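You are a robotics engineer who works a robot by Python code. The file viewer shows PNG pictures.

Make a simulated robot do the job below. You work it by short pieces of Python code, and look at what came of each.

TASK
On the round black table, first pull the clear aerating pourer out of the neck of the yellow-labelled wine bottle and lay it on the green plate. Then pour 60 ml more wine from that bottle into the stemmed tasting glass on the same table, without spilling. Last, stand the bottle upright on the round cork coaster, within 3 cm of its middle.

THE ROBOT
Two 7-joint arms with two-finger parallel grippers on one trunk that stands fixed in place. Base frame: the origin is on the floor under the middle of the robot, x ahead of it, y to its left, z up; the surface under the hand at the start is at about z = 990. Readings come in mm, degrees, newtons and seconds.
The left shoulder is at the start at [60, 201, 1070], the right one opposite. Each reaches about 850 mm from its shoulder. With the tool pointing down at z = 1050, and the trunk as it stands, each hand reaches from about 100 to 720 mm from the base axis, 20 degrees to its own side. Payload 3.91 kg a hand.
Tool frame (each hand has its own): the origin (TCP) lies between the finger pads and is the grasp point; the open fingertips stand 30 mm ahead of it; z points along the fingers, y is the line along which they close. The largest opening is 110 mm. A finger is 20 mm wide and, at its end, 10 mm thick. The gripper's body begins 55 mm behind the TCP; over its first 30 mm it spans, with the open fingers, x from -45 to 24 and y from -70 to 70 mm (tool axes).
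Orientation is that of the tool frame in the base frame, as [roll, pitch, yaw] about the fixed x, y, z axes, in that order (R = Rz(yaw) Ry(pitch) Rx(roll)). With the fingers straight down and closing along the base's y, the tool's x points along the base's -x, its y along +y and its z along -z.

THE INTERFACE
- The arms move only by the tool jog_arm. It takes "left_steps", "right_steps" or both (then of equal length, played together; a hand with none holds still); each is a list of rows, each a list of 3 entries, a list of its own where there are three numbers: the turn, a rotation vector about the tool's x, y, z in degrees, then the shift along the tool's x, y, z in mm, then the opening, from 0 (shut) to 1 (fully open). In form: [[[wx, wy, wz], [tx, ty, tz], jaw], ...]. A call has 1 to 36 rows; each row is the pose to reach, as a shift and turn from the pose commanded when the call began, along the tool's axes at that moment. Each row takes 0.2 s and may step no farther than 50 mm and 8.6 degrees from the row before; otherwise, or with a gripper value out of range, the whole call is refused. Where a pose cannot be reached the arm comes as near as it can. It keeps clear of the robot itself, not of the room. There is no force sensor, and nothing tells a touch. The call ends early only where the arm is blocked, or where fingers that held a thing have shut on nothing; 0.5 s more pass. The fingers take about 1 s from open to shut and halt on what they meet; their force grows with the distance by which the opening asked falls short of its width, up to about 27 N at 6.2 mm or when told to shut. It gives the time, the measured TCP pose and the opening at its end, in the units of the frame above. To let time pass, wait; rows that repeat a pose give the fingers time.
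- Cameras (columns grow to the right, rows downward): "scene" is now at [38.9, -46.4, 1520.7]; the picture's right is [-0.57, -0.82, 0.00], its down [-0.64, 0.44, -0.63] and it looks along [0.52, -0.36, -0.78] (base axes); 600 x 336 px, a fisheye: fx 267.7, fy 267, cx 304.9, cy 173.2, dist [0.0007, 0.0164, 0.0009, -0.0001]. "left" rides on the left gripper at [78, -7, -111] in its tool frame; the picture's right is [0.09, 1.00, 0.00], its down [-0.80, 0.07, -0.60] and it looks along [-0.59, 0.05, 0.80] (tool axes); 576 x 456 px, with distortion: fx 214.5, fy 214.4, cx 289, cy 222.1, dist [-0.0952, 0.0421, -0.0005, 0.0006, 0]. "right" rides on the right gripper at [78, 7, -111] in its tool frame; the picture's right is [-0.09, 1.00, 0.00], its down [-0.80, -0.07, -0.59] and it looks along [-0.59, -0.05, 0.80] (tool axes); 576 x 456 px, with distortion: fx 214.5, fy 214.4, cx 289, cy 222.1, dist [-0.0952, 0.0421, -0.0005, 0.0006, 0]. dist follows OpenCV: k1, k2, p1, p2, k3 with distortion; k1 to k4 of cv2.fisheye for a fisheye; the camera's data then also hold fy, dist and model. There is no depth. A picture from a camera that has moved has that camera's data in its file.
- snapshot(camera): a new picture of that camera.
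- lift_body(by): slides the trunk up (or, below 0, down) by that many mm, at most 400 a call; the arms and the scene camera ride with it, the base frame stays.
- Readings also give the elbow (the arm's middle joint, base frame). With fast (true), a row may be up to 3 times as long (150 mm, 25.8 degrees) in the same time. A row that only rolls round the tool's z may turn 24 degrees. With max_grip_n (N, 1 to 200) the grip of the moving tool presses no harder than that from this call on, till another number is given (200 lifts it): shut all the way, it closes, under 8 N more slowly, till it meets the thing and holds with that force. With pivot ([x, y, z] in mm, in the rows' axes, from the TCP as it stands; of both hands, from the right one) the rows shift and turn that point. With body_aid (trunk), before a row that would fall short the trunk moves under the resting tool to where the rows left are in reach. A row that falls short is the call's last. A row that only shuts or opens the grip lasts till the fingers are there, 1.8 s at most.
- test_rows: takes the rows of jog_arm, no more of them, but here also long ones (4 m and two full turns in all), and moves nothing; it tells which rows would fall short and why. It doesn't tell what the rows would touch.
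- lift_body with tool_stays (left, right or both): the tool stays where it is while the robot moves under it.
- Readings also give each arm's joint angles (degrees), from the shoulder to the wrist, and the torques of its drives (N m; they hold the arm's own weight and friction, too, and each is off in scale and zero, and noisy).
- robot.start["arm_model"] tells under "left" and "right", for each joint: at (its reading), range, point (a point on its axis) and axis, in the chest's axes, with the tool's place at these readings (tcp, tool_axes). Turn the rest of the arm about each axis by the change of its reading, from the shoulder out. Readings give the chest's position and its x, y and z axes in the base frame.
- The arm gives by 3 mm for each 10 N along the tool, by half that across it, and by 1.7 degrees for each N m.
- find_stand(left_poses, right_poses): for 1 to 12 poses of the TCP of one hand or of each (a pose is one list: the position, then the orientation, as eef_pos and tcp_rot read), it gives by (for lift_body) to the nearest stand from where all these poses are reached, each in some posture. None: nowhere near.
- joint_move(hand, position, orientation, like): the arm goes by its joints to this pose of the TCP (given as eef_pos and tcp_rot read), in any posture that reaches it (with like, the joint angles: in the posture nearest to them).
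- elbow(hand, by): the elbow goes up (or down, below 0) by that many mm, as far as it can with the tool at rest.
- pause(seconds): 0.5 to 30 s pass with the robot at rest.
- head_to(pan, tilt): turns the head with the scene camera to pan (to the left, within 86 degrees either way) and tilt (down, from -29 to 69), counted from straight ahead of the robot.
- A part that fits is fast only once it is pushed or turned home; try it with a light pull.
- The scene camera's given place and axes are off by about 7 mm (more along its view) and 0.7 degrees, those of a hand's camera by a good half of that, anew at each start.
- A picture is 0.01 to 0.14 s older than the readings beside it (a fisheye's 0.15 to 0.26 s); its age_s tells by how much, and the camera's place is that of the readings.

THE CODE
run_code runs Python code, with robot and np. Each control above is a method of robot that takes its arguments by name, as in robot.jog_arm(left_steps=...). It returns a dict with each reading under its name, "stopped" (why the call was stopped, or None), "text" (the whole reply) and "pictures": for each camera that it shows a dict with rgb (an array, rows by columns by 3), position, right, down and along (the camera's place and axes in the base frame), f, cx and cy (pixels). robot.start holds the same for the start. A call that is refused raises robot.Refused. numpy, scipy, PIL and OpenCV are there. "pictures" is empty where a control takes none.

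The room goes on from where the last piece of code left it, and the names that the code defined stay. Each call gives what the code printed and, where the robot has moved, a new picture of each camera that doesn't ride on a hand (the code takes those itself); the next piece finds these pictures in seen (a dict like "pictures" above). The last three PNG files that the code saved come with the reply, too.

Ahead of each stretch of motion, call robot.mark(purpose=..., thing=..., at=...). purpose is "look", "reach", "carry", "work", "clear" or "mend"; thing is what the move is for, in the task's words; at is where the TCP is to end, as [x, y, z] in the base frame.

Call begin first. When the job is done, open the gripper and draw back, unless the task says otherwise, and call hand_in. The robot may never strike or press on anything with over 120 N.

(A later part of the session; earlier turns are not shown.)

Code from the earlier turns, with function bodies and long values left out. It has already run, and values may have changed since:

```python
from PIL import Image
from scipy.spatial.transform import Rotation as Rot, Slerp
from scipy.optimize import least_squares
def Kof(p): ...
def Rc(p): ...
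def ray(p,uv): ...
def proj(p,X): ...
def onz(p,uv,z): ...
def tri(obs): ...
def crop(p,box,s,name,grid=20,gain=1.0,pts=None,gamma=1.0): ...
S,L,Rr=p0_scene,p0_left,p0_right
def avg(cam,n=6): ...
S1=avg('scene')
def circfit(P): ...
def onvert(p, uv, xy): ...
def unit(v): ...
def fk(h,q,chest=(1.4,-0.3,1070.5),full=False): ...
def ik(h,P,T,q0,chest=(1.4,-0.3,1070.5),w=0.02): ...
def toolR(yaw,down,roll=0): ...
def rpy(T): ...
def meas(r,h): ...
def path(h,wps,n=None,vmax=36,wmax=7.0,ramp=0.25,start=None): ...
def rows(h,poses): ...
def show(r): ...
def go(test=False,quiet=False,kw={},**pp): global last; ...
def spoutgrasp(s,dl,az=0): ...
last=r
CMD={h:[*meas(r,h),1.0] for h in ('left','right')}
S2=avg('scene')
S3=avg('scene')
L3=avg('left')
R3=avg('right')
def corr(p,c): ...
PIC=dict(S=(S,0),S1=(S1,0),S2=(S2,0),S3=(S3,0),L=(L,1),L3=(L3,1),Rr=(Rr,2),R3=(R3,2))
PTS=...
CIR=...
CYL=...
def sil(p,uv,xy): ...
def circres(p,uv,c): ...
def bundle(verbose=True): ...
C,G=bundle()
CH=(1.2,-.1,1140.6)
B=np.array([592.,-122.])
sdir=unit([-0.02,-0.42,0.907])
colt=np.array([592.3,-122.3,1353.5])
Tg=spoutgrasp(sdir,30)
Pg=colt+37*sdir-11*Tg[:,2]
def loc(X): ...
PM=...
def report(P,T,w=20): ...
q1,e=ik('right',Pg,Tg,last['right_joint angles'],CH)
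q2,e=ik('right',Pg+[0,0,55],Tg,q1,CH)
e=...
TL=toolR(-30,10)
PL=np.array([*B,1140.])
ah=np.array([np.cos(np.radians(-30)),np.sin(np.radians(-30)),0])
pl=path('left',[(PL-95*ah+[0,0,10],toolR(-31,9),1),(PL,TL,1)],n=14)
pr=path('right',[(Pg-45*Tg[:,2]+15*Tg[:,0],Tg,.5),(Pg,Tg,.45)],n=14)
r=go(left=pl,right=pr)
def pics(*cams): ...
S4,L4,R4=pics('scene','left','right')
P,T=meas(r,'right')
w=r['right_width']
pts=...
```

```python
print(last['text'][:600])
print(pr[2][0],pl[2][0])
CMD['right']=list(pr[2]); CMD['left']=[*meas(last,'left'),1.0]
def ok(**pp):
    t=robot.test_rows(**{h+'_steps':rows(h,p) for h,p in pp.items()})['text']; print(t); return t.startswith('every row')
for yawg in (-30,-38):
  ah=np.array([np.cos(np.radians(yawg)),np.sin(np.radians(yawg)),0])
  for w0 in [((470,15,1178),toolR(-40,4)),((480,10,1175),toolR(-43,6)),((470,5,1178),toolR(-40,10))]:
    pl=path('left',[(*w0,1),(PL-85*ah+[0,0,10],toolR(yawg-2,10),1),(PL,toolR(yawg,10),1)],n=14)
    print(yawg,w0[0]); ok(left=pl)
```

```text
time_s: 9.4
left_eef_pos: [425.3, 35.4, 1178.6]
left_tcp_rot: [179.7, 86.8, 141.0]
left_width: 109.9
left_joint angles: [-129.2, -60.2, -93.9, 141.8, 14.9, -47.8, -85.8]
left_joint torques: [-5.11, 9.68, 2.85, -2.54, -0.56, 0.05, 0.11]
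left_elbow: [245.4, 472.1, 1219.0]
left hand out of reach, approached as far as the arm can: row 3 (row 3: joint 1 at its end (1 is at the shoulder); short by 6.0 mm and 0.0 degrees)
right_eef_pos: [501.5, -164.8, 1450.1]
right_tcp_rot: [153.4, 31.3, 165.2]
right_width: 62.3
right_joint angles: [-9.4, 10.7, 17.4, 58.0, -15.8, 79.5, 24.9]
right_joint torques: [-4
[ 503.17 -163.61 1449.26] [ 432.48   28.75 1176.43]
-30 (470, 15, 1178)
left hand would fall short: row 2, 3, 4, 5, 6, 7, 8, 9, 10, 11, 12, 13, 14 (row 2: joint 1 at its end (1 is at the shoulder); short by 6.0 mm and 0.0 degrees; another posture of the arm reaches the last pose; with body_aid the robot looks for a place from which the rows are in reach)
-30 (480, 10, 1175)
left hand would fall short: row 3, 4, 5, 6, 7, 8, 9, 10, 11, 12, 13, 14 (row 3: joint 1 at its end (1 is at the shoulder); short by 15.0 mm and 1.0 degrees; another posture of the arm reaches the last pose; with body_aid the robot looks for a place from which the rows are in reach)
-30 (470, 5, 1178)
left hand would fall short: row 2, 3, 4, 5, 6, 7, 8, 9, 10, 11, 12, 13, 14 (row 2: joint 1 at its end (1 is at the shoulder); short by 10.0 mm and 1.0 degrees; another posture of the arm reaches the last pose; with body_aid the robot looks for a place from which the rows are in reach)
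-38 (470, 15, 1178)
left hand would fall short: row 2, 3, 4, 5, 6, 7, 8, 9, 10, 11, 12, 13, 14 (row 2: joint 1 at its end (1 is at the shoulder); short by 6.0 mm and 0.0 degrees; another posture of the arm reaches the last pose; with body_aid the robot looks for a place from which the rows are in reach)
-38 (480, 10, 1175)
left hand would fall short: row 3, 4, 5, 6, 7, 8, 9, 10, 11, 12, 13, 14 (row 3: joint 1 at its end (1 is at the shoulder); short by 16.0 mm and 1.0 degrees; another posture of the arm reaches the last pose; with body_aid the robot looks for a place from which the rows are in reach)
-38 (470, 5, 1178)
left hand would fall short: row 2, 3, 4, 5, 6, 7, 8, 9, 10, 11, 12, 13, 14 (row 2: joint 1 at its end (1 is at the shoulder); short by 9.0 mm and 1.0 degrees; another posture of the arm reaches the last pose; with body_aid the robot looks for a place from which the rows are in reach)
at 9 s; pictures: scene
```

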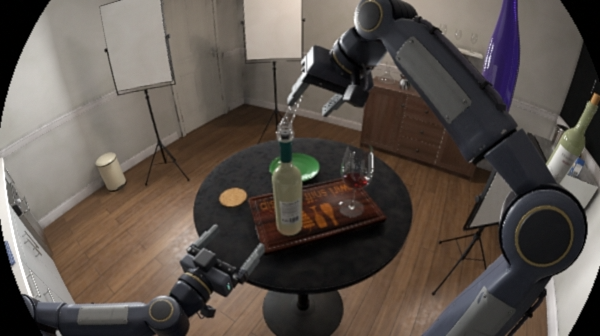

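```python
def jac(h,q,ch):
    P,T,pts,axs=fk(h,q,ch,True); return np.r_[np.cross(axs,P-pts).T,axs.T*200]
def selfmotion(h,q,sgn,ch,n=40,step=8):
    P,T=fk(h,q,ch); q=np.array(q,float); prev=None; out=[]
    for i in range(n):
        nv=np.linalg.svd(jac(h,q,ch))[2][-1]
        if prev is None: nv*=sgn*np.sign(fk(h,q+nv,ch,True)[2][3,2]-fk(h,q,ch,True)[2][3,2])
        else: nv*=np.sign(nv@prev)
        prev=nv; q=q+step*nv
        for k in range(4):
            p,t=fk(h,q,ch); q=q+np.degrees(np.linalg.pinv(jac(h,q,ch))@np.r_[P-p,Rot.from_matrix(T@t.T).as_rotvec()*200])
        out.append(q.copy())
    return out
qL=np.array(last['left_joint angles'])
for q in selfmotion('left',qL,1,CH,44)[::2]: print(q,fk('left',q,CH,True)[2][3])
print('grasp')
q,e=ik('left',PL,TL,[-57,57,-39,97,-5,-37,19],CH)
for q in selfmotion('left',q,1,CH,36)[::3]: print(q,fk('left',q,CH,True)[2][3])
```

```text
[-129.61  -56.19  -96.06  141.8    11.95  -46.79  -80.03] [ 238.53  469.07 1243.52]
[-131.04  -48.51 -100.68  141.8     5.8   -45.49  -68.48] [ 225.65  457.51 1285.92]
[-133.49  -41.25 -106.01  141.81   -0.42  -45.12  -57.11] [ 212.72  440.39 1324.3 ]
[-137.32  -34.52 -112.48  141.81   -6.34  -45.58  -46.27] [ 200.12  418.86 1358.07]
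[-142.93  -28.62 -120.43  141.81  -11.54  -46.7   -36.49] [ 188.45  394.83 1386.22]
[-150.38  -23.94 -129.88  141.81  -15.71  -48.17  -28.3 ] [ 178.45  371.02 1407.93]
[-159.24  -20.59 -140.37  141.81  -18.84  -49.7   -21.81] [ 170.37  349.49 1423.75]
[-168.95  -18.39 -151.41  141.82  -21.19  -51.15  -16.65] [ 163.88  330.61 1435.24]
[-179.1   -17.08 -162.69  141.82  -23.03  -52.53  -12.37] [ 158.47  313.69 1443.93]
[-189.46  -16.46 -174.08  141.82  -24.56  -53.86   -8.59] [ 153.7   297.79 1450.84]
[-199.9   -16.45 -185.51  141.82  -25.91  -55.23   -5.04] [ 149.24  281.99 1456.62]
[-210.3   -17.05 -196.95  141.83  -27.18  -56.71   -1.47] [ 144.79  265.27 1461.64]
[-220.55  -18.35 -208.34  141.83  -28.43  -58.42    2.36] [ 140.09  246.44 1466.02]
[-230.47  -20.59 -219.61  141.83  -29.7   -60.52    6.74] [ 134.88  223.82 1469.6 ]
[-239.71  -24.12 -230.56  141.83  -31.    -63.25   12.02] [ 128.91  195.16 1471.61]
[-247.7   -29.41 -240.79  141.83  -32.21  -66.89   18.52] [ 122.21  158.12 1470.17]
[-253.8   -36.65 -249.76  141.83  -33.06  -71.55   26.28] [ 115.52  112.4  1462.08]
[-257.77  -45.47 -257.2   141.83  -33.21  -77.01   34.94] [ 110.29   61.52 1444.33]
[-259.93  -55.19 -263.34  141.83  -32.44  -82.82   44.07] [ 107.82   10.91 1415.85]
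[-260.74  -65.31 -268.64  141.83  -30.71  -88.59   53.45] [ 108.75  -34.85 1377.5 ]
[-260.54  -75.47 -273.48  141.83  -28.05  -94.01   63.05] [ 113.19  -72.65 1331.25]
[-259.51  -85.47 -278.17  141.83  -24.53  -98.85   72.88] [ 120.87 -100.63 1279.61]
grasp
[-56.43  55.43 -34.84  99.02  -1.68 -37.42  12.53] [ 213.12   49.27 1400.8 ]
[-46.79  51.33 -20.85  99.02   3.36 -37.56  -3.08] [ 239.9    93.06 1405.49]
[-36.15  49.36  -6.11  99.02   7.94 -38.46 -17.86] [ 266.35  134.7  1399.85]
[-25.04  49.57   9.06  99.03  11.89 -40.05 -32.12] [ 292.39  174.16 1384.44]
[-14.11  52.12  24.3   99.03  15.14 -42.3  -46.3 ] [ 318.05  211.36 1358.5 ]
[ -4.06  57.21  39.21  99.03  17.52 -45.26 -60.82] [ 342.81  245.15 1320.14]
[  4.38  64.96  53.39  99.03  18.79 -48.89 -75.88] [ 364.79  272.29 1267.72]
[ 10.61  75.12  66.58  99.03  18.7  -53.   -91.4 ] [ 380.65  287.52 1202.29]
[  14.35   87.03   78.93   99.03   17.18  -57.19 -107.09] [ 386.7   285.82 1129.18]
[  15.48   99.8    90.96   99.03   14.38  -61.   -122.68] [ 380.79  265.01 1056.91]
[  13.82  112.45  103.47   99.03   10.66  -64.01 -137.91] [363.24 227.04 994.56]
[   9.02  123.89  117.24   99.04    6.48  -65.99 -152.34] [337.09 177.92 949.27]
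at 9 s; pictures: none, as the robot has not moved
```

```python
ah=np.array([np.cos(np.radians(-30)),np.sin(np.radians(-30)),0])
Ppre=PL-150*ah+[0,0,25]; Tpre=toolR(-30,10)
q,e=ik('left',Ppre,Tpre,[-57,40,-39,120,-5,-37,19],CH); print(Ppre,q,e)
P0=fk('left',qL,CH)[0]
for qq in selfmotion('left',q,-1,CH,15)[::-3]+[q]+selfmotion('left',q,1,CH,24)[::3]:
    tr=np.array([fk('left',qL+(qq-qL)*t,CH)[0] for t in np.linspace(0,1,21)])
    u=unit(Ppre-P0); d=tr-P0; dev=np.linalg.norm(d-np.outer(np.clip(d@u,0,np.linalg.norm(Ppre-P0)),u),axis=1)
    print(qq,'dev',dev.max().round(),'mid',tr[10],'zmin',tr[:,2].min().round(),'bottle',np.linalg.norm(tr[:,:2]-B,axis=1).min().round(),'el',fk('left',qq,CH,True)[2][3])
for w0 in [((430,20,1200),toolR(-35,25)),((440,0,1200),toolR(-35,30)),((450,-10,1200),toolR(-35,40)),((440,-20,1240),toolR(-30,20)),((420,-30,1200),toolR(-30,30))]:
    pl=path('left',[(*w0,1),(PL-95*ah+[0,0,10],toolR(-31,12),1),(PL,TL,1)],n=22)
    print(w0[0]); ok(left=pl)
```

```text
[ 462.1  -47.  1165. ] [-70.82  36.89 -42.68 129.61   0.1  -47.08   7.22] 0.0047209239970266706
[-94.65  93.58 -93.33 129.61 -23.79 -63.89  87.52] dev 169.0 mid [ 436.88   78.49 1343.8 ] zmin 1165.0 bottle 150.0 el [  32.1  -121.72 1236.42]
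[-94.45  79.4  -85.05 129.61 -21.57 -57.9   71.27] dev 157.0 mid [ 436.51   69.09 1334.35] zmin 1165.0 bottle 150.0 el [  33.55  -88.43 1312.94]
[-92.2   66.11 -76.54 129.61 -17.47 -52.98  54.56] dev 151.0 mid [ 436.5    66.2  1328.41] zmin 1165.0 bottle 150.0 el [  47.35  -41.76 1375.42]
[-87.73  54.27 -67.06 129.61 -11.95 -49.52  37.79] dev 150.0 mid [ 436.4    68.32 1326.8 ] zmin 1165.0 bottle 150.0 el [  70.04   11.54 1420.38]
[-80.66  44.37 -55.89 129.61  -5.79 -47.62  21.71] dev 155.0 mid [ 435.57   74.55 1330.32] zmin 1165.0 bottle 150.0 el [  97.5    65.13 1447.9 ]
[-70.82  36.89 -42.68 129.61   0.1  -47.08   7.22] dev 166.0 mid [ 433.22   83.72 1339.13] zmin 1165.0 bottle 150.0 el [ 125.81  114.03 1460.64]
[-66.98  34.98 -37.87 129.61   1.88 -47.14   2.85] dev 170.0 mid [ 431.98   87.1  1343.04] zmin 1165.0 bottle 150.0 el [ 134.92  128.77 1462.3 ]
[-54.27  30.94 -22.54 129.61   6.62 -47.78  -8.89] dev 186.0 mid [ 426.9    96.92 1356.58] zmin 1165.0 bottle 150.0 el [ 160.63  168.26 1461.74]
[-40.45  29.14  -6.43 129.62  10.57 -48.93 -19.12] dev 203.0 mid [ 420.14  104.39 1370.81] zmin 1165.0 bottle 150.0 el [ 184.4   202.24 1455.01]
[-26.29  29.35   9.95 129.62  14.   -50.53 -28.71] dev 219.0 mid [ 412.64  107.39 1383.46] zmin 1165.0 bottle 150.0 el [ 207.72  233.4  1443.01]
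[-12.41  31.66  26.22 129.62  17.17 -52.69 -38.57] dev 231.0 mid [ 405.71  103.95 1392.32] zmin 1165.0 bottle 150.0 el [ 232.5   264.14 1424.46]
[  0.43  36.55  41.91 129.62  20.13 -55.71 -49.57] dev 239.0 mid [ 400.81   92.07 1394.9 ] zmin 1165.0 bottle 150.0 el [ 260.56  295.81 1395.73]
[ 11.15  44.62  56.27 129.62  22.63 -59.93 -62.27] dev 241.0 mid [ 398.77   70.24 1388.58] zmin 1165.0 bottle 150.0 el [ 292.31  326.89 1351.47]
[ 18.78  55.9   68.57 129.62  24.08 -65.42 -76.5 ] dev 239.0 mid [ 398.23   38.86 1372.29] zmin 1160.0 bottle 150.0 el [ 324.44  350.91 1288.39]
(430, 20, 1200)
left hand would fall short: row 4, 5, 6, 7, 8, 9, 10, 11, 12, 13, 14, 15, 16, 17, 18, 19, 20, 21, 22 (row 4: joint 1 at its end (1 is at the shoulder); short by 5.0 mm and 3.0 degrees; another posture of the arm reaches the last pose; with body_aid the robot looks for a place from which the rows are in reach)
(440, 0, 1200)
left hand would fall short: row 4, 5, 6, 7, 8, 9, 10, 11, 12, 13, 14, 15, 16, 17, 18, 19, 20, 21, 22 (row 4: joint 1 at its end (1 is at the shoulder); short by 7.0 mm and 3.0 degrees; another posture of the arm reaches the last pose; with body_aid the robot looks for a place from which the rows are in reach)
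(450, -10, 1200)
left hand would fall short: row 3, 4, 5, 6, 7, 8, 9, 10, 11, 12, 13, 14, 15, 16, 17, 18, 19, 20, 21, 22 (row 3: joint 1 at its end (1 is at the shoulder); short by 5.0 mm and 3.0 degrees; another posture of the arm reaches the last pose; with body_aid the robot looks for a place from which the rows are in reach)
(440, -20, 1240)
left hand would fall short: row 2, 3, 4, 5, 6, 7, 8, 9, 10, 11, 12, 13, 14, 15, 16, 17, 18, 19, 20, 21, 22 (row 2: joint 1 at its end (1 is at the shoulder); short by 7.0 mm and 1.0 degrees; another posture of the arm reaches the last pose; with body_aid the robot looks for a place from which the rows are in reach)
(420, -30, 1200)
left hand would fall short: row 2, 3, 4, 5, 6, 7, 8, 9, 10, 11, 12, 13, 14, 15, 16, 17, 18, 19, 20, 21, 22 (row 2: joint 1 at its end (1 is at the shoulder); short by 4.0 mm and 1.0 degrees; another posture of the arm reaches the last pose; with body_aid the robot looks for a place from which the rows are in reach)
at 9 s; pictures: scene
```

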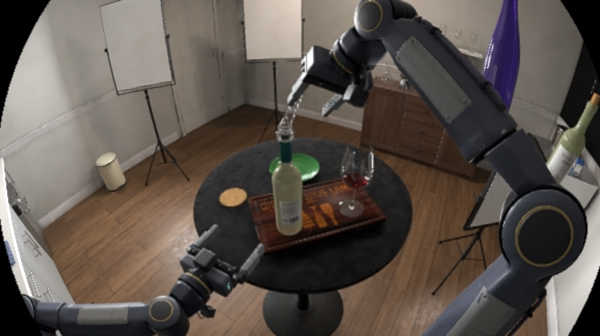

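```python
robot.mark(purpose='reach',thing='yellow-labelled wine bottle',at=Ppre.tolist())
r=robot.joint_move(hand='left',position=Ppre.tolist(),orientation=rpy(Tpre).tolist(),like=[-62,33,-32,129.6,3.8,-47.4,-2]); last=r
CMD['left']=[Ppre.copy(),Tpre,1.0]
show(r)
pl=path('left',[(PL-85*ah+[0,0,6],TL,1),(PL,TL,1)],n=10)
pr=path('right',[(Pg-45*Tg[:,2]+15*Tg[:,0],Tg,.5),(Pg,Tg,.45)],n=10)
ok(left=pl,right=pr)
S4,L4,R4=pics('scene','left','right')
a=np.linspace(0,2*np.pi,40)
def ring(xy,z,rad,n=40): a=np.linspace(0,2*np.pi,n); return np.c_[xy[0]+rad*np.cos(a),xy[1]+rad*np.sin(a),np.full(n,z)]
crop(L4,(0,0,576,300),2,'b.png',grid=50,gamma=0.8,pts=proj(L4,np.r_[ring(B,1021,37),ring(B,1140,37),ring(G['grim'],1250,34.5)]))
```

```text
t 13.9 stopped None
left [ 461.6  -47.6 1163.6] err [-0.5 -0.6 -1.4] [0.19 0.12 0.09] w 109.9 
  q [-61.5, 32.0, -30.5, 129.9, 5.4, -46.9, -4.2] tq [-4.18, -7.57, -0.84, -5.37, 0.06, -0.89, 0.05] el [146.5, 150.8, 1461.6]
right [ 502.9 -165.3 1449.9] err [-0.27 -1.69  0.64] [-0.09 -0.16 -0.3 ] w 62.3 
  q [-9.5, 10.9, 17.4, 57.5, -15.9, 79.8, 25.0] tq [-3.74, -7.33, 2.67, -5.34, 0.1, -0.7, -0.14] el [125.6, -303.4, 1457.0]
every row is in reach
at 14 s; pictures: scene, b.png
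```

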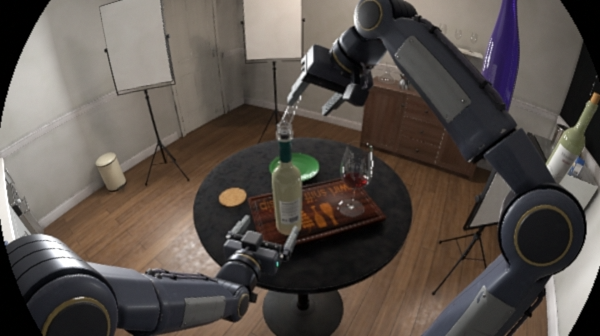

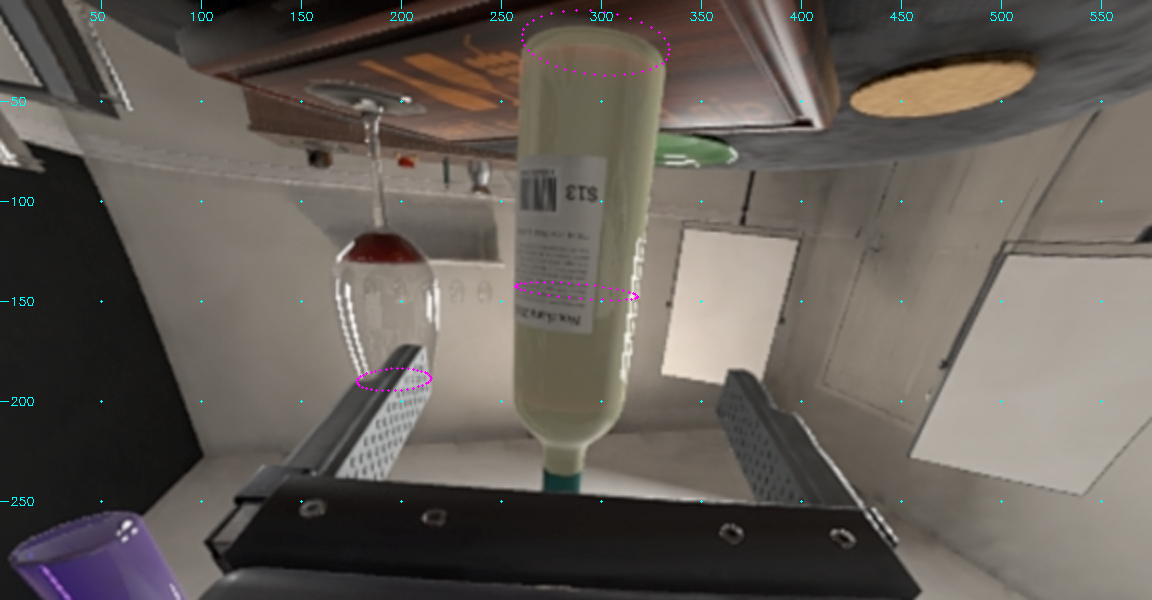

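```python
crop(L4,(130,0,530,100),3,'a.png',grid=20,gamma=0.8,pts=proj(L4,np.r_[ring(B,1021,33),ring(G['coaster'],991.3,52.5),ring(G['gfoot'],1022.7,42.7),ring(G['plate'],1005,100.4)]))
robot.mark(purpose='reach',thing='wine bottle (left hand) and clear aerating pourer (right hand)',at=Pg.tolist())
r=go(left=pl,right=pr)
S5,L5,R5=pics('scene','left','right')
crop(L5,(0,0,576,300),2,'b.png',grid=50,gamma=0.8,pts=proj(L5,np.r_[ring(B,1100,37),ring(B,1140,37),ring(G['grim'],1250,34.5)]))
P,T=meas(r,'right'); w=r['right_width']
pts=[colt+sdir*t for t in range(0,71,5)]+[P+T@np.array([a,b*w/2,z]) for a in (-10,10) for b in (-1,1) for z in (0,10,20,30)]
crop(R5,(170,80,420,290),4,'c.png',grid=20,gamma=0.8,pts=proj(R5,pts))
```

```text
t 17.1 stopped None
left [ 591.4 -122.5 1140.5] err [-0.6 -0.5  0.5] [0.22 0.1  0.19] w 109.9 
  q [-50.6, 51.7, -25.5, 99.7, 2.7, -37.2, 0.9] tq [-6.29, -13.11, -0.99, -6.69, 0.13, -0.85, 0.06] el [229.1, 81.1, 1405.0]
right [ 584.8 -143.4 1397.5] err [-1.07 -1.6   1.89] [ 0.02 -0.22 -0.01] w 48.9 
  q [-8.3, 24.1, 16.4, 50.3, -14.3, 75.5, 22.6] tq [-5.17, -10.69, 2.61, -5.89, 0.08, -0.63, -0.09] el [198.6, -288.6, 1435.3]
at 17 s; pictures: scene, a.png, b.png, c.png
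```

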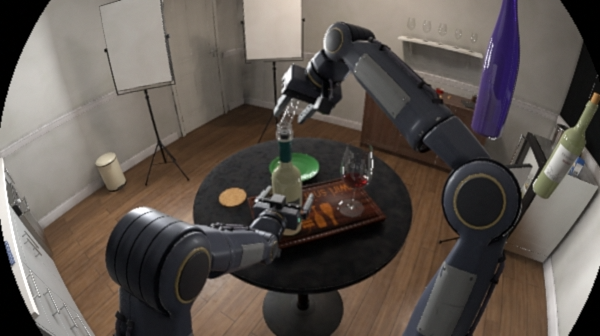

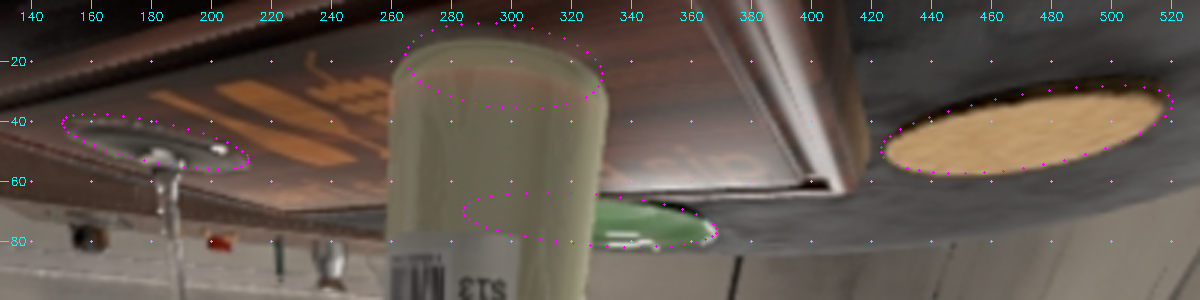

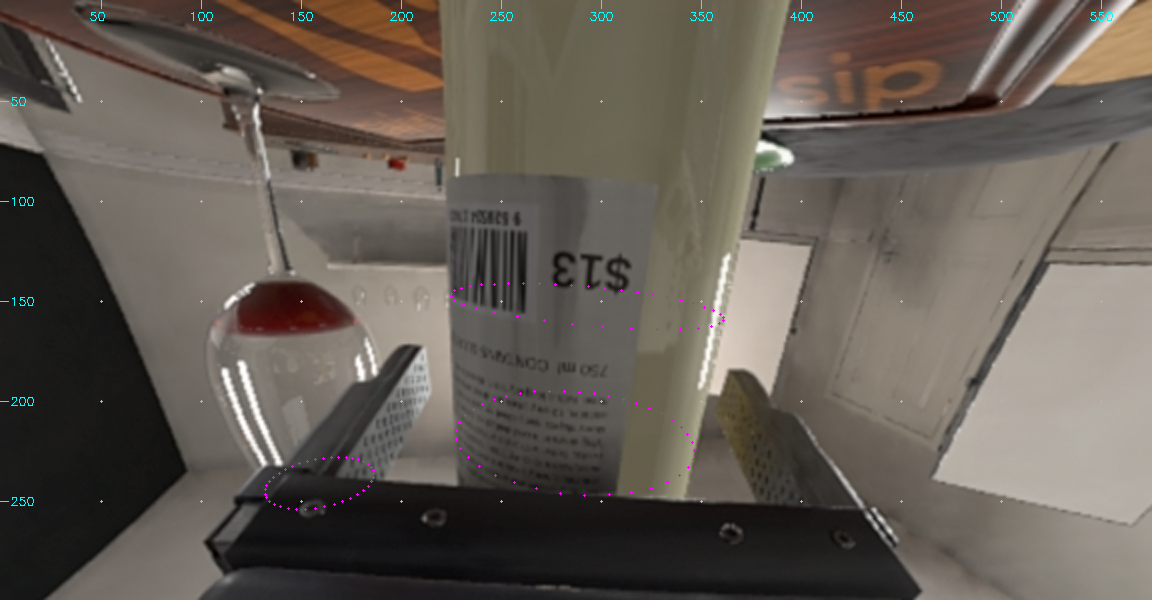

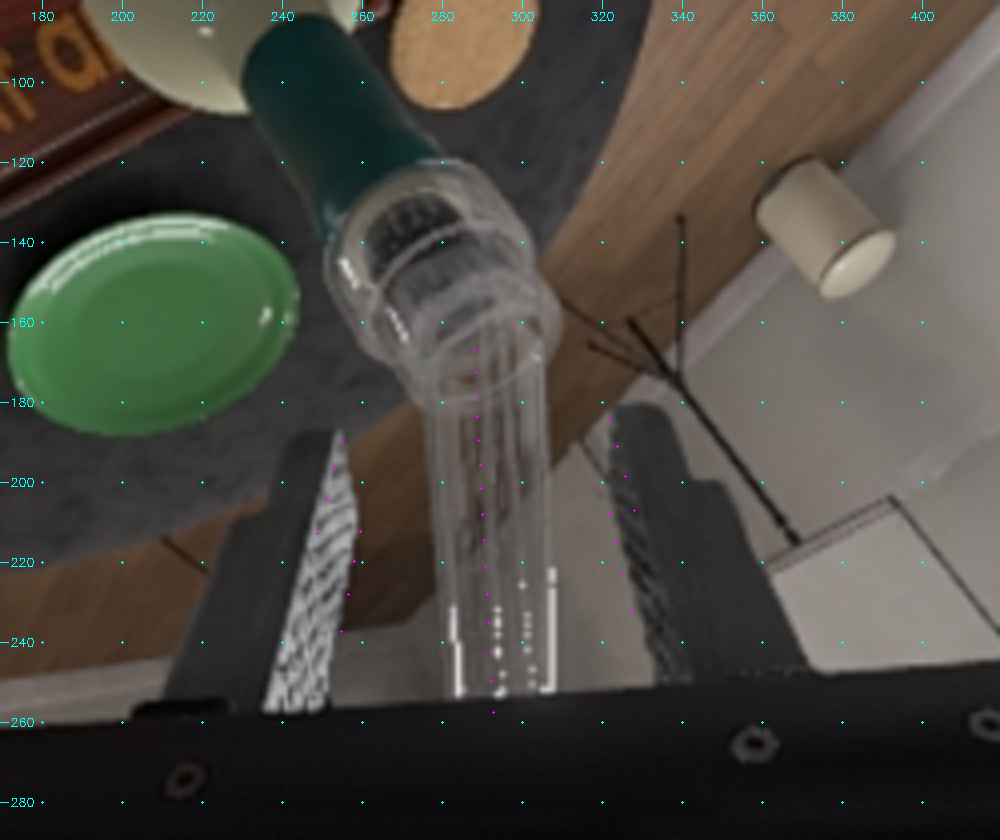

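```python
robot.mark(purpose='reach',thing='yellow-labelled wine bottle',at=PL.tolist())
Pg2=Pg+1.8*Tg[:,1]+1.5*Tg[:,2]
r=go(left=[[PL,TL,0.0]],right=[[Pg2,Tg,0.45]])
S6,L6,R6=pics('scene','left','right')
P,T=meas(r,'right'); w=r['right_width']
pts=[P+T@np.array([a,b*w/2,z]) for a in (-10,10) for b in (-1,0,1) for z in (0,10,20,30)]
crop(R6,(170,80,420,290),4,'c.png',grid=20,gamma=0.8,pts=proj(R6,pts))
crop(L6,(0,0,576,300),2,'b.png',grid=50,gamma=0.8,pts=proj(L6,np.r_[ring(B,1100,37),ring(B,1140,37),ring(G['grim'],1250,34.5)]))
```

```text
t 18.2 stopped None
left [ 591.8 -122.7 1140.8] err [-0.2 -0.7  0.8] [ 0.06 -0.27  0.08] w 74.6 
  q [-50.4, 51.8, -25.4, 99.6, 2.5, -37.7, 0.9] tq [-5.39, -12.1, -1.0, -4.76, 0.23, -0.56, 0.07] el [226.1, 81.4, 1403.4]
right [ 585.3 -140.6 1396.5] err [-1.35 -0.97  1.3 ] [ 0.02 -0.22 -0.01] w 48.9 
  q [-8.7, 24.3, 16.4, 50.1, -14.4, 75.4, 22.8] tq [-5.05, -11.17, 2.63, -5.56, 0.19, -0.69, -0.14] el [196.6, -289.2, 1437.5]
at 18 s; pictures: scene, c.png, b.png
```

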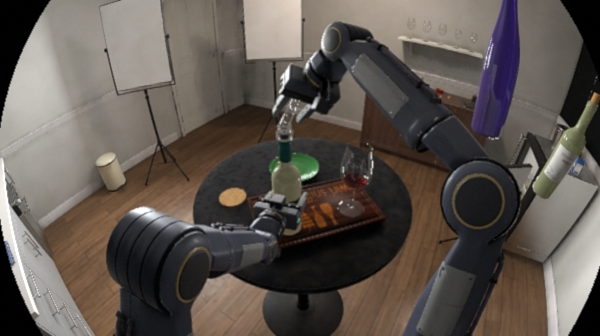

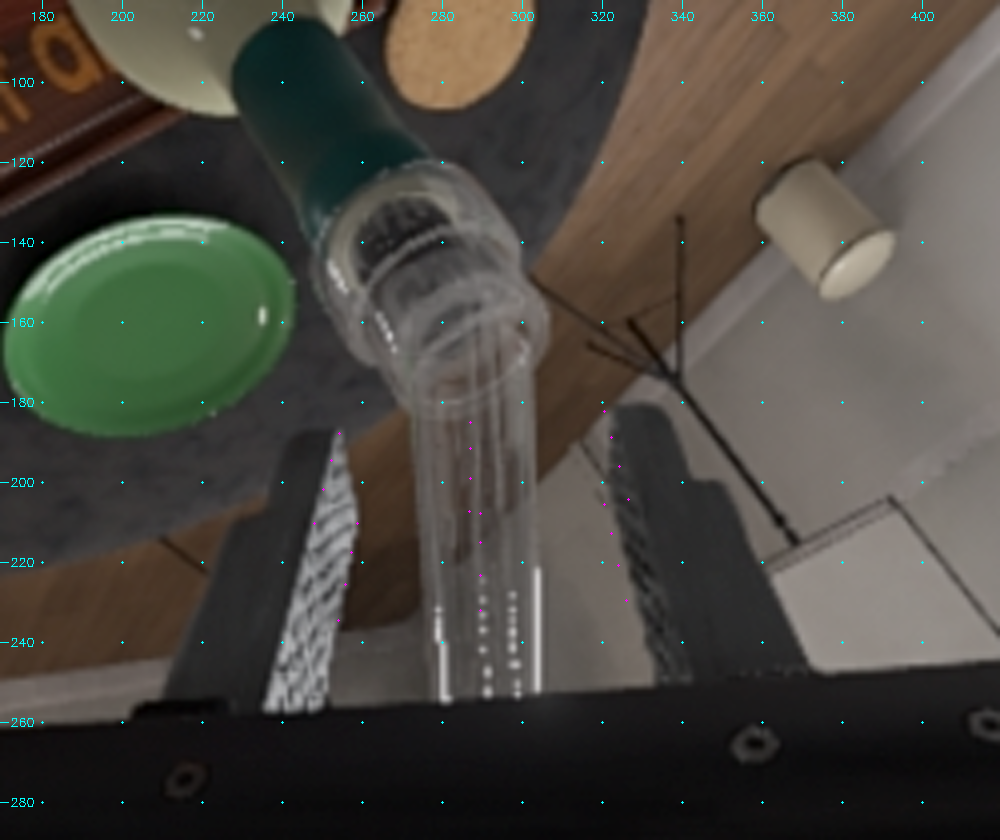

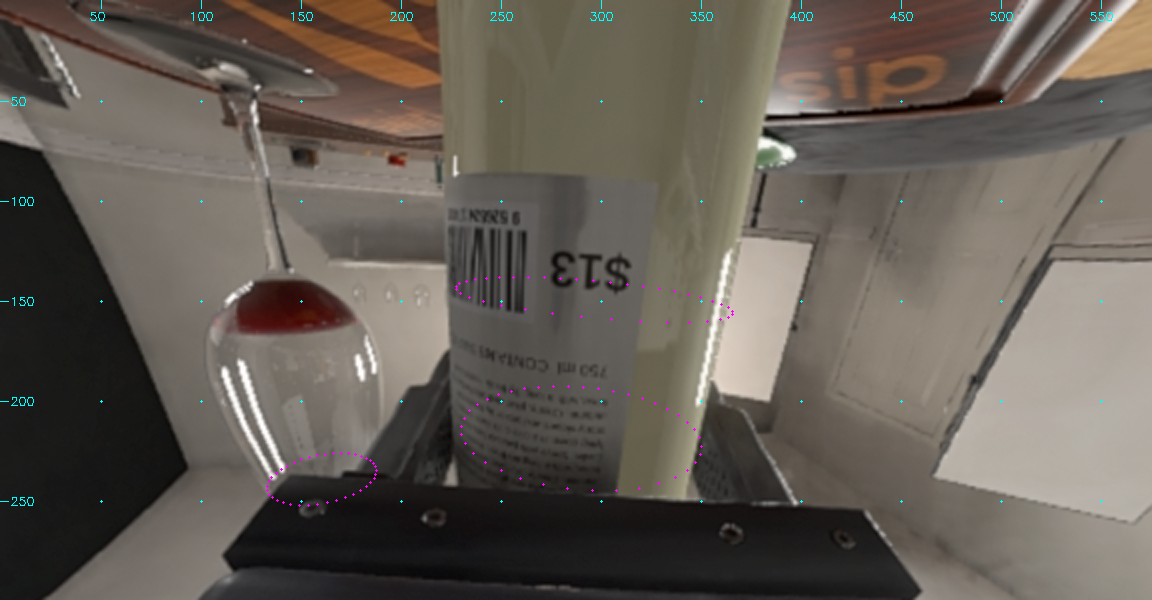

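```python
robot.mark(purpose='reach',thing='clear aerating pourer',at=Pg2.tolist())
r=go(right=[[Pg2,Tg,0.0]])
GRIP_R=meas(r,'right'); GRIP_L=meas(r,'left')
R7,=pics('right'); crop(R7,(170,40,420,290),4,'a.png',grid=20,gamma=0.8)
assert 12<r['right_width']<27
robot.mark(purpose='work',thing='pull the clear aerating pourer out of the bottle neck',at=(Pg2+[0,0,55]).tolist())
r=go(right=[[Pg2+[0,0,z],Tg,0.0] for z in (1,3,6,9,12,15,18,21,24)])
S8,L8,R8=pics('scene','left','right')
crop(R8,(170,40,420,290),4,'b.png',grid=20,gamma=0.8)
crop(S8,(240,50,340,180),8,'c.png',grid=20,gamma=0.8)
```

```text
t 19.2 stopped None
left [ 591.9 -122.7 1140.8] err [-0.1 -0.7  0.8] [ 0.11 -0.18  0.18] w 74.6 
  q [-50.4, 51.8, -25.4, 99.6, 2.4, -37.7, 1.0] tq [-5.47, -11.78, -0.9, -4.51, 0.09, -0.38, 0.06] el [226.1, 81.4, 1403.4]
right [ 585.6 -140.7 1396.4] err [-1.05 -1.07  1.2 ] [ 0.16 -0.05 -0.06] w 20.5 
  q [-8.7, 24.4, 16.4, 49.9, -14.4, 75.6, 22.8] tq [-5.75, -11.4, 3.15, -6.03, 0.35, -0.76, -0.05] el [197.6, -286.9, 1433.2]
t 21.4 stopped None
left [ 593.8 -124.4 1152.1] err [ 1.8 -2.4 12.1] [-0.76 -0.49  0.04] w 74.6 
  q [-50.6, 50.7, -25.3, 99.3, 2.4, -37.1, 1.1] tq [-0.54, -1.01, -0.59, 6.22, -0.01, 2.73, -0.02] el [226.2, 84.2, 1411.3]
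right [ 588.3 -139.4 1409.2] err [  1.65   0.23 -10.  ] [-0.82  0.81  0.23] w 20.2 
  q [-10.9, 27.0, 15.9, 43.4, -15.8, 80.7, 23.0] tq [-11.5, -28.87, 7.59, -17.8, 1.62, -5.19, 0.07] el [211.9, -275.9, 1433.0]
at 21 s; pictures: scene, a.png, b.png, c.png
```

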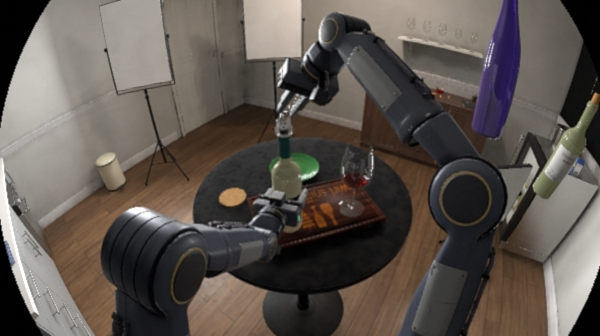

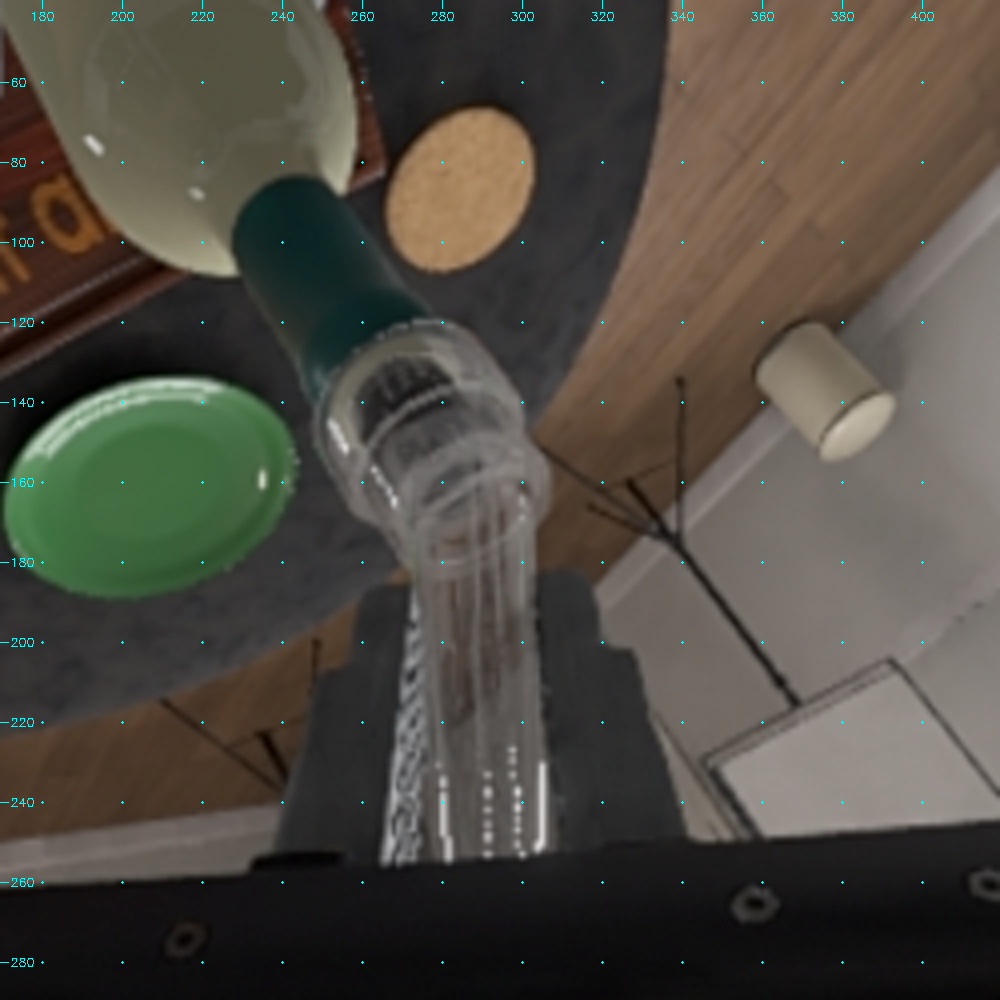

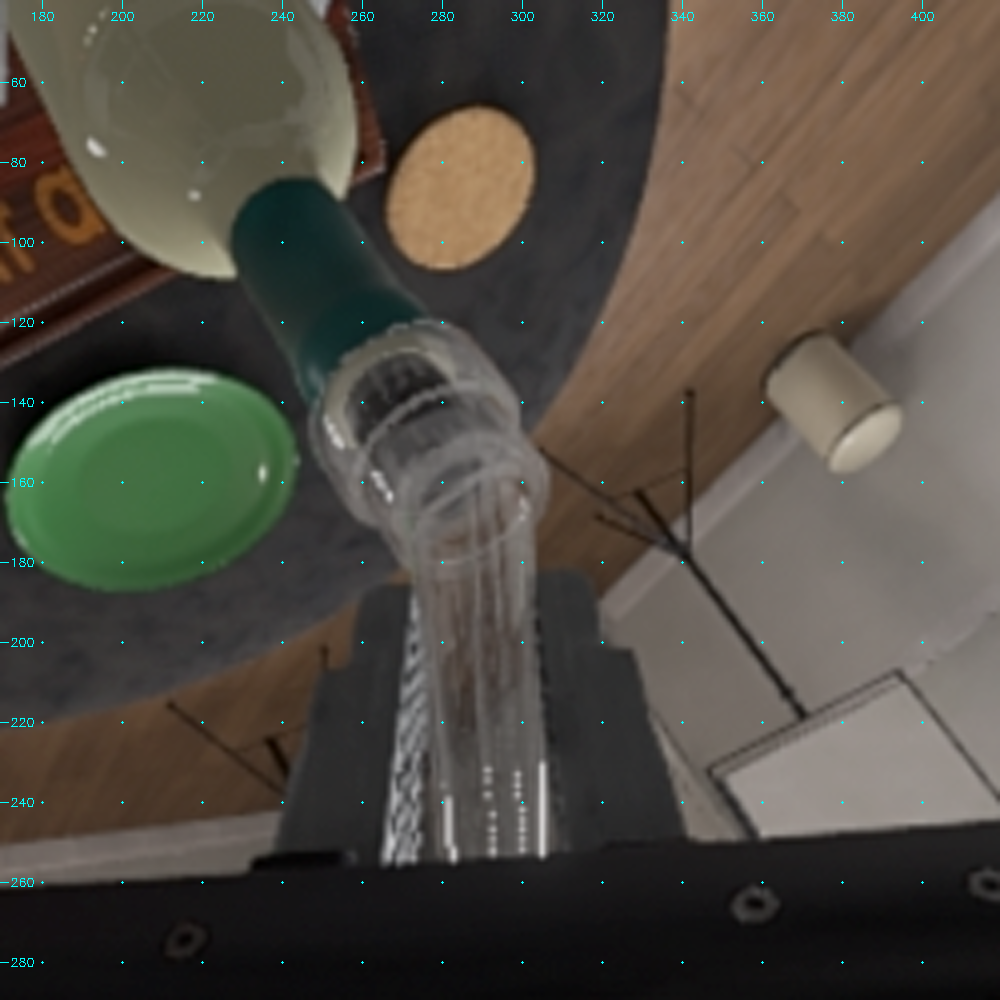

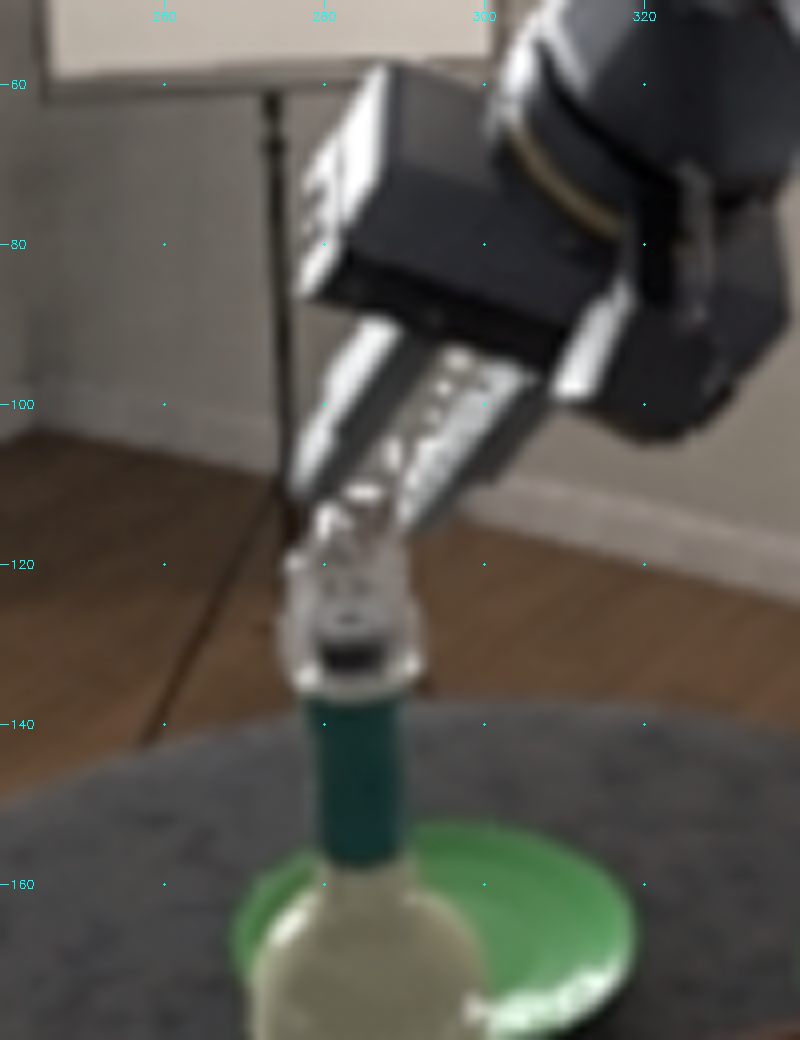

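```python
def wrench(h,r,r0):
    q=r[h+'_joint angles']; J=jac(h,q,CH); J=np.r_[J[:3]/1000,J[3:]/200]
    d=np.array(r[h+'_joint torques'])-np.array(r0); return np.linalg.lstsq(J.T,d,rcond=None)[0]
tqL0=[-5.47,-11.78,-0.9,-4.51,0.09,-0.38,0.06]; tqR0=[-5.75,-11.4,3.15,-6.03,0.35,-0.76,-0.05]
print(wrench('left',r,tqL0),wrench('right',r,tqR0))
n=7
r=go(right=[[Pg2+[0,0,24+15*(i+1)/n],Tg,0.0] for i in range(n)],left=[[PL+[0,0,9*(i+1)/n],TL,0.0] for i in range(n)])
print(wrench('left',r,tqL0),wrench('right',r,tqR0))
S8,L8,R8=pics('scene','left','right')
crop(R8,(170,40,420,290),4,'b.png',grid=20,gamma=0.8)
crop(L8,(0,0,576,300),2,'c.png',grid=50,gamma=0.8)
```

```text
[ -7.51   9.5  -23.35  -1.44  -1.43  -1.56] [-5.6  -0.58 28.38  0.51 -1.78 -0.67]
t 23.9 stopped None
left [ 592.5 -124.5 1161.3] err [ 0.5 -2.5 12.3] [-1.03 -0.81  0.14] w 74.6 
  q [-51.0, 49.7, -25.4, 99.2, 2.6, -36.3, 0.9] tq [-1.32, -0.78, -0.86, 5.5, 0.11, 2.77, -0.07] el [221.8, 88.9, 1414.2]
right [ 586.4 -140.6 1434.2] err [-0.25 -0.97 -0.  ] [-0.54  0.44 -0.09] w 18.9 
  q [-13.2, 28.9, 15.6, 35.6, -16.8, 86.0, 22.9] tq [-10.83, -29.14, 7.48, -16.53, 1.96, -4.9, 0.0] el [216.9, -265.6, 1427.8]
[ -6.35   5.41 -22.79  -0.85  -1.49  -0.24] [-13.14  -2.77  20.36   1.66  -3.5   -0.53]
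at 24 s; pictures: scene, b.png, c.png
```

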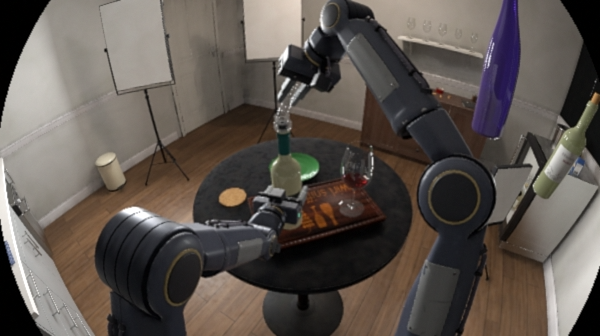

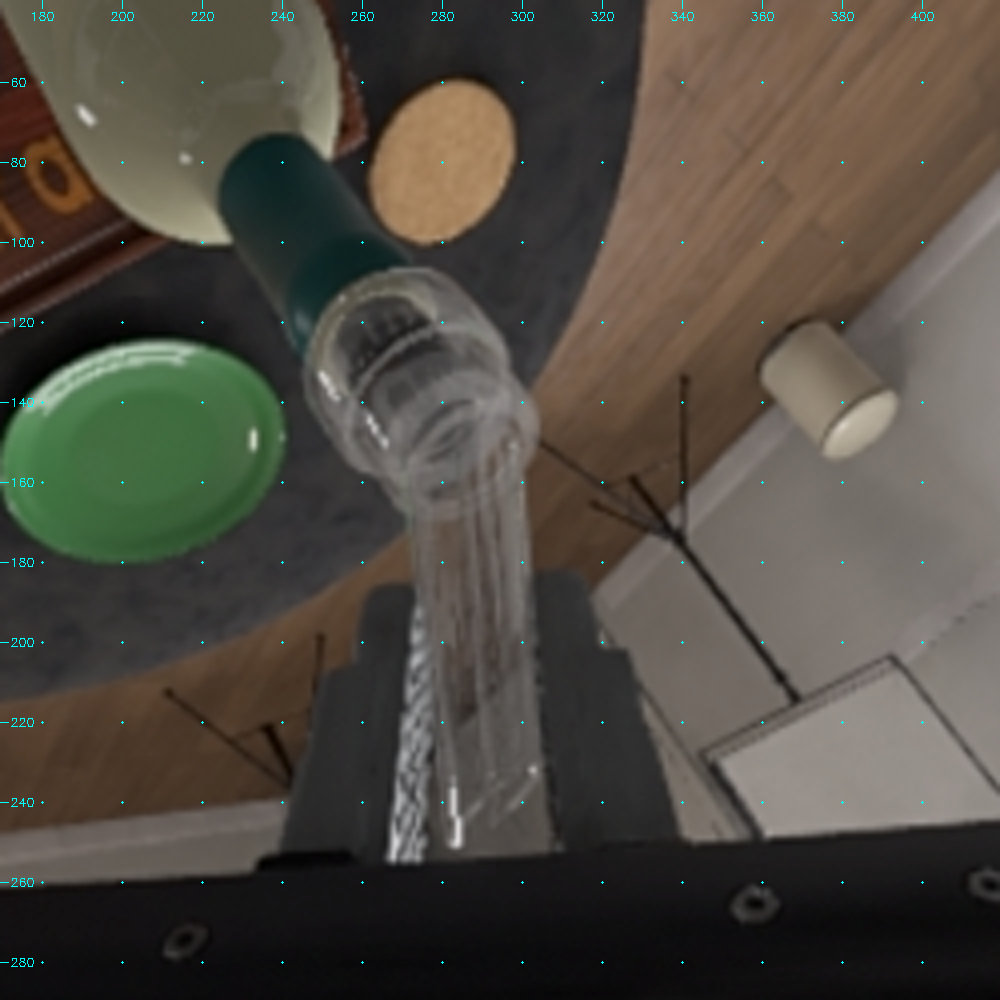

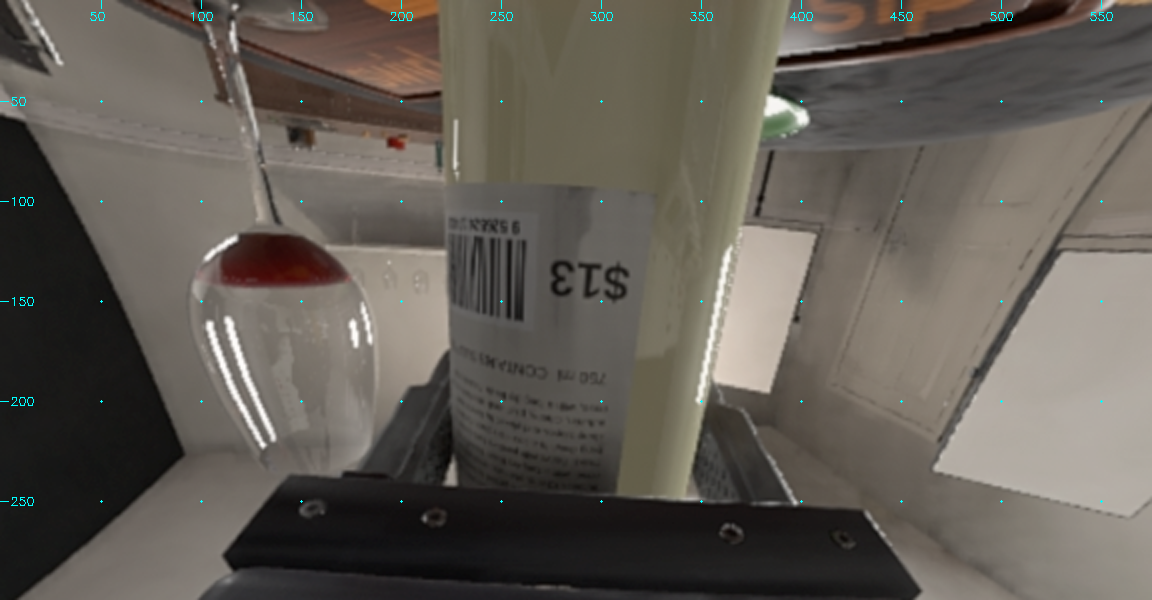

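```python
print(last['text'])
print(fk('right',last['right_joint angles'],CH)[0],fk('left',last['left_joint angles'],CH)[0])
def bottle_pose(r):
    P,T=meas(r,'left'); R=T@GRIP_L[1].T; return lambda X:(np.atleast_2d(X)-GRIP_L[0])@R.T+P
bp=bottle_pose(last)
M=np.r_[ring(B,1319,14.4),ring(B,1260,14.4),ring(B,1353.5,15),[colt+sdir*t for t in range(0,71,5)]]
crop(R7,(215,60,325,260),5,'a.png',grid=20,gamma=0.8,pts=proj(R7,M))
crop(R8,(215,60,325,260),5,'b.png',grid=20,gamma=0.8,pts=proj(R8,bp(M)))
Image.fromarray(np.hstack([np.array(Image.open(n)) for n in('a.png','b.png')])).save('a.png')
crop(S6,(260,90,320,180),10,'b.png',grid=10,gamma=0.8);crop(S8,(260,90,320,180),10,'c.png',grid=10,gamma=0.8)
Image.fromarray(np.hstack([np.array(Image.open(n)) for n in('b.png','c.png')])).save('b.png')
crop(L6,(200,0,400,260),3,'d.png',grid=20,gamma=0.8);crop(L8,(200,0,400,260),3,'c.png',grid=20,gamma=0.8)
def side(out,*names):
    import os
    a=np.hstack([np.array(Image.open(n)) for n in names]); [os.remove(n) for n in names]; Image.fromarray(a).save(out)
side('c.png','d.png','c.png')
```

```text
time_s: 23.9
left_eef_pos: [592.5, -124.5, 1161.3]
left_tcp_rot: [-176.8, 81.2, 153.3]
left_width: 74.6
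left_joint angles: [-51.0, 49.7, -25.4, 99.2, 2.6, -36.3, 0.9]
left_joint torques: [-1.32, -0.78, -0.86, 5.5, 0.11, 2.77, -0.07]
left_elbow: [221.8, 88.9, 1414.2]
right_eef_pos: [586.4, -140.6, 1434.2]
right_tcp_rot: [152.3, 27.7, 166.0]
right_width: 18.9
right_joint angles: [-13.2, 28.9, 15.6, 35.6, -16.8, 86.0, 22.9]
right_joint torques: [-10.83, -29.14, 7.48, -16.53, 1.96, -4.9, 0.0]
right_elbow: [216.9, -265.6, 1427.8]
left joints allow a turn about the tool's z of: [150.0, -310.0]
right joints allow a turn about the tool's z of: [150.0, -200.0]
trunk travel left (down, up): [-584.0, 6.0]
chest position: [3.3, -2.2, 1139.7]
chest axes: [[1.0, 0.0, -0.0028], [0.0, 1.0, 0.0008], [0.0028, -0.0008, 1.0]]
head pan, tilt: [-15.0, 36.1]
[ 581.15 -139.33 1439.19] [ 589.31 -122.48 1164.76]
at 24 s; pictures: a.png, b.png, c.png
```

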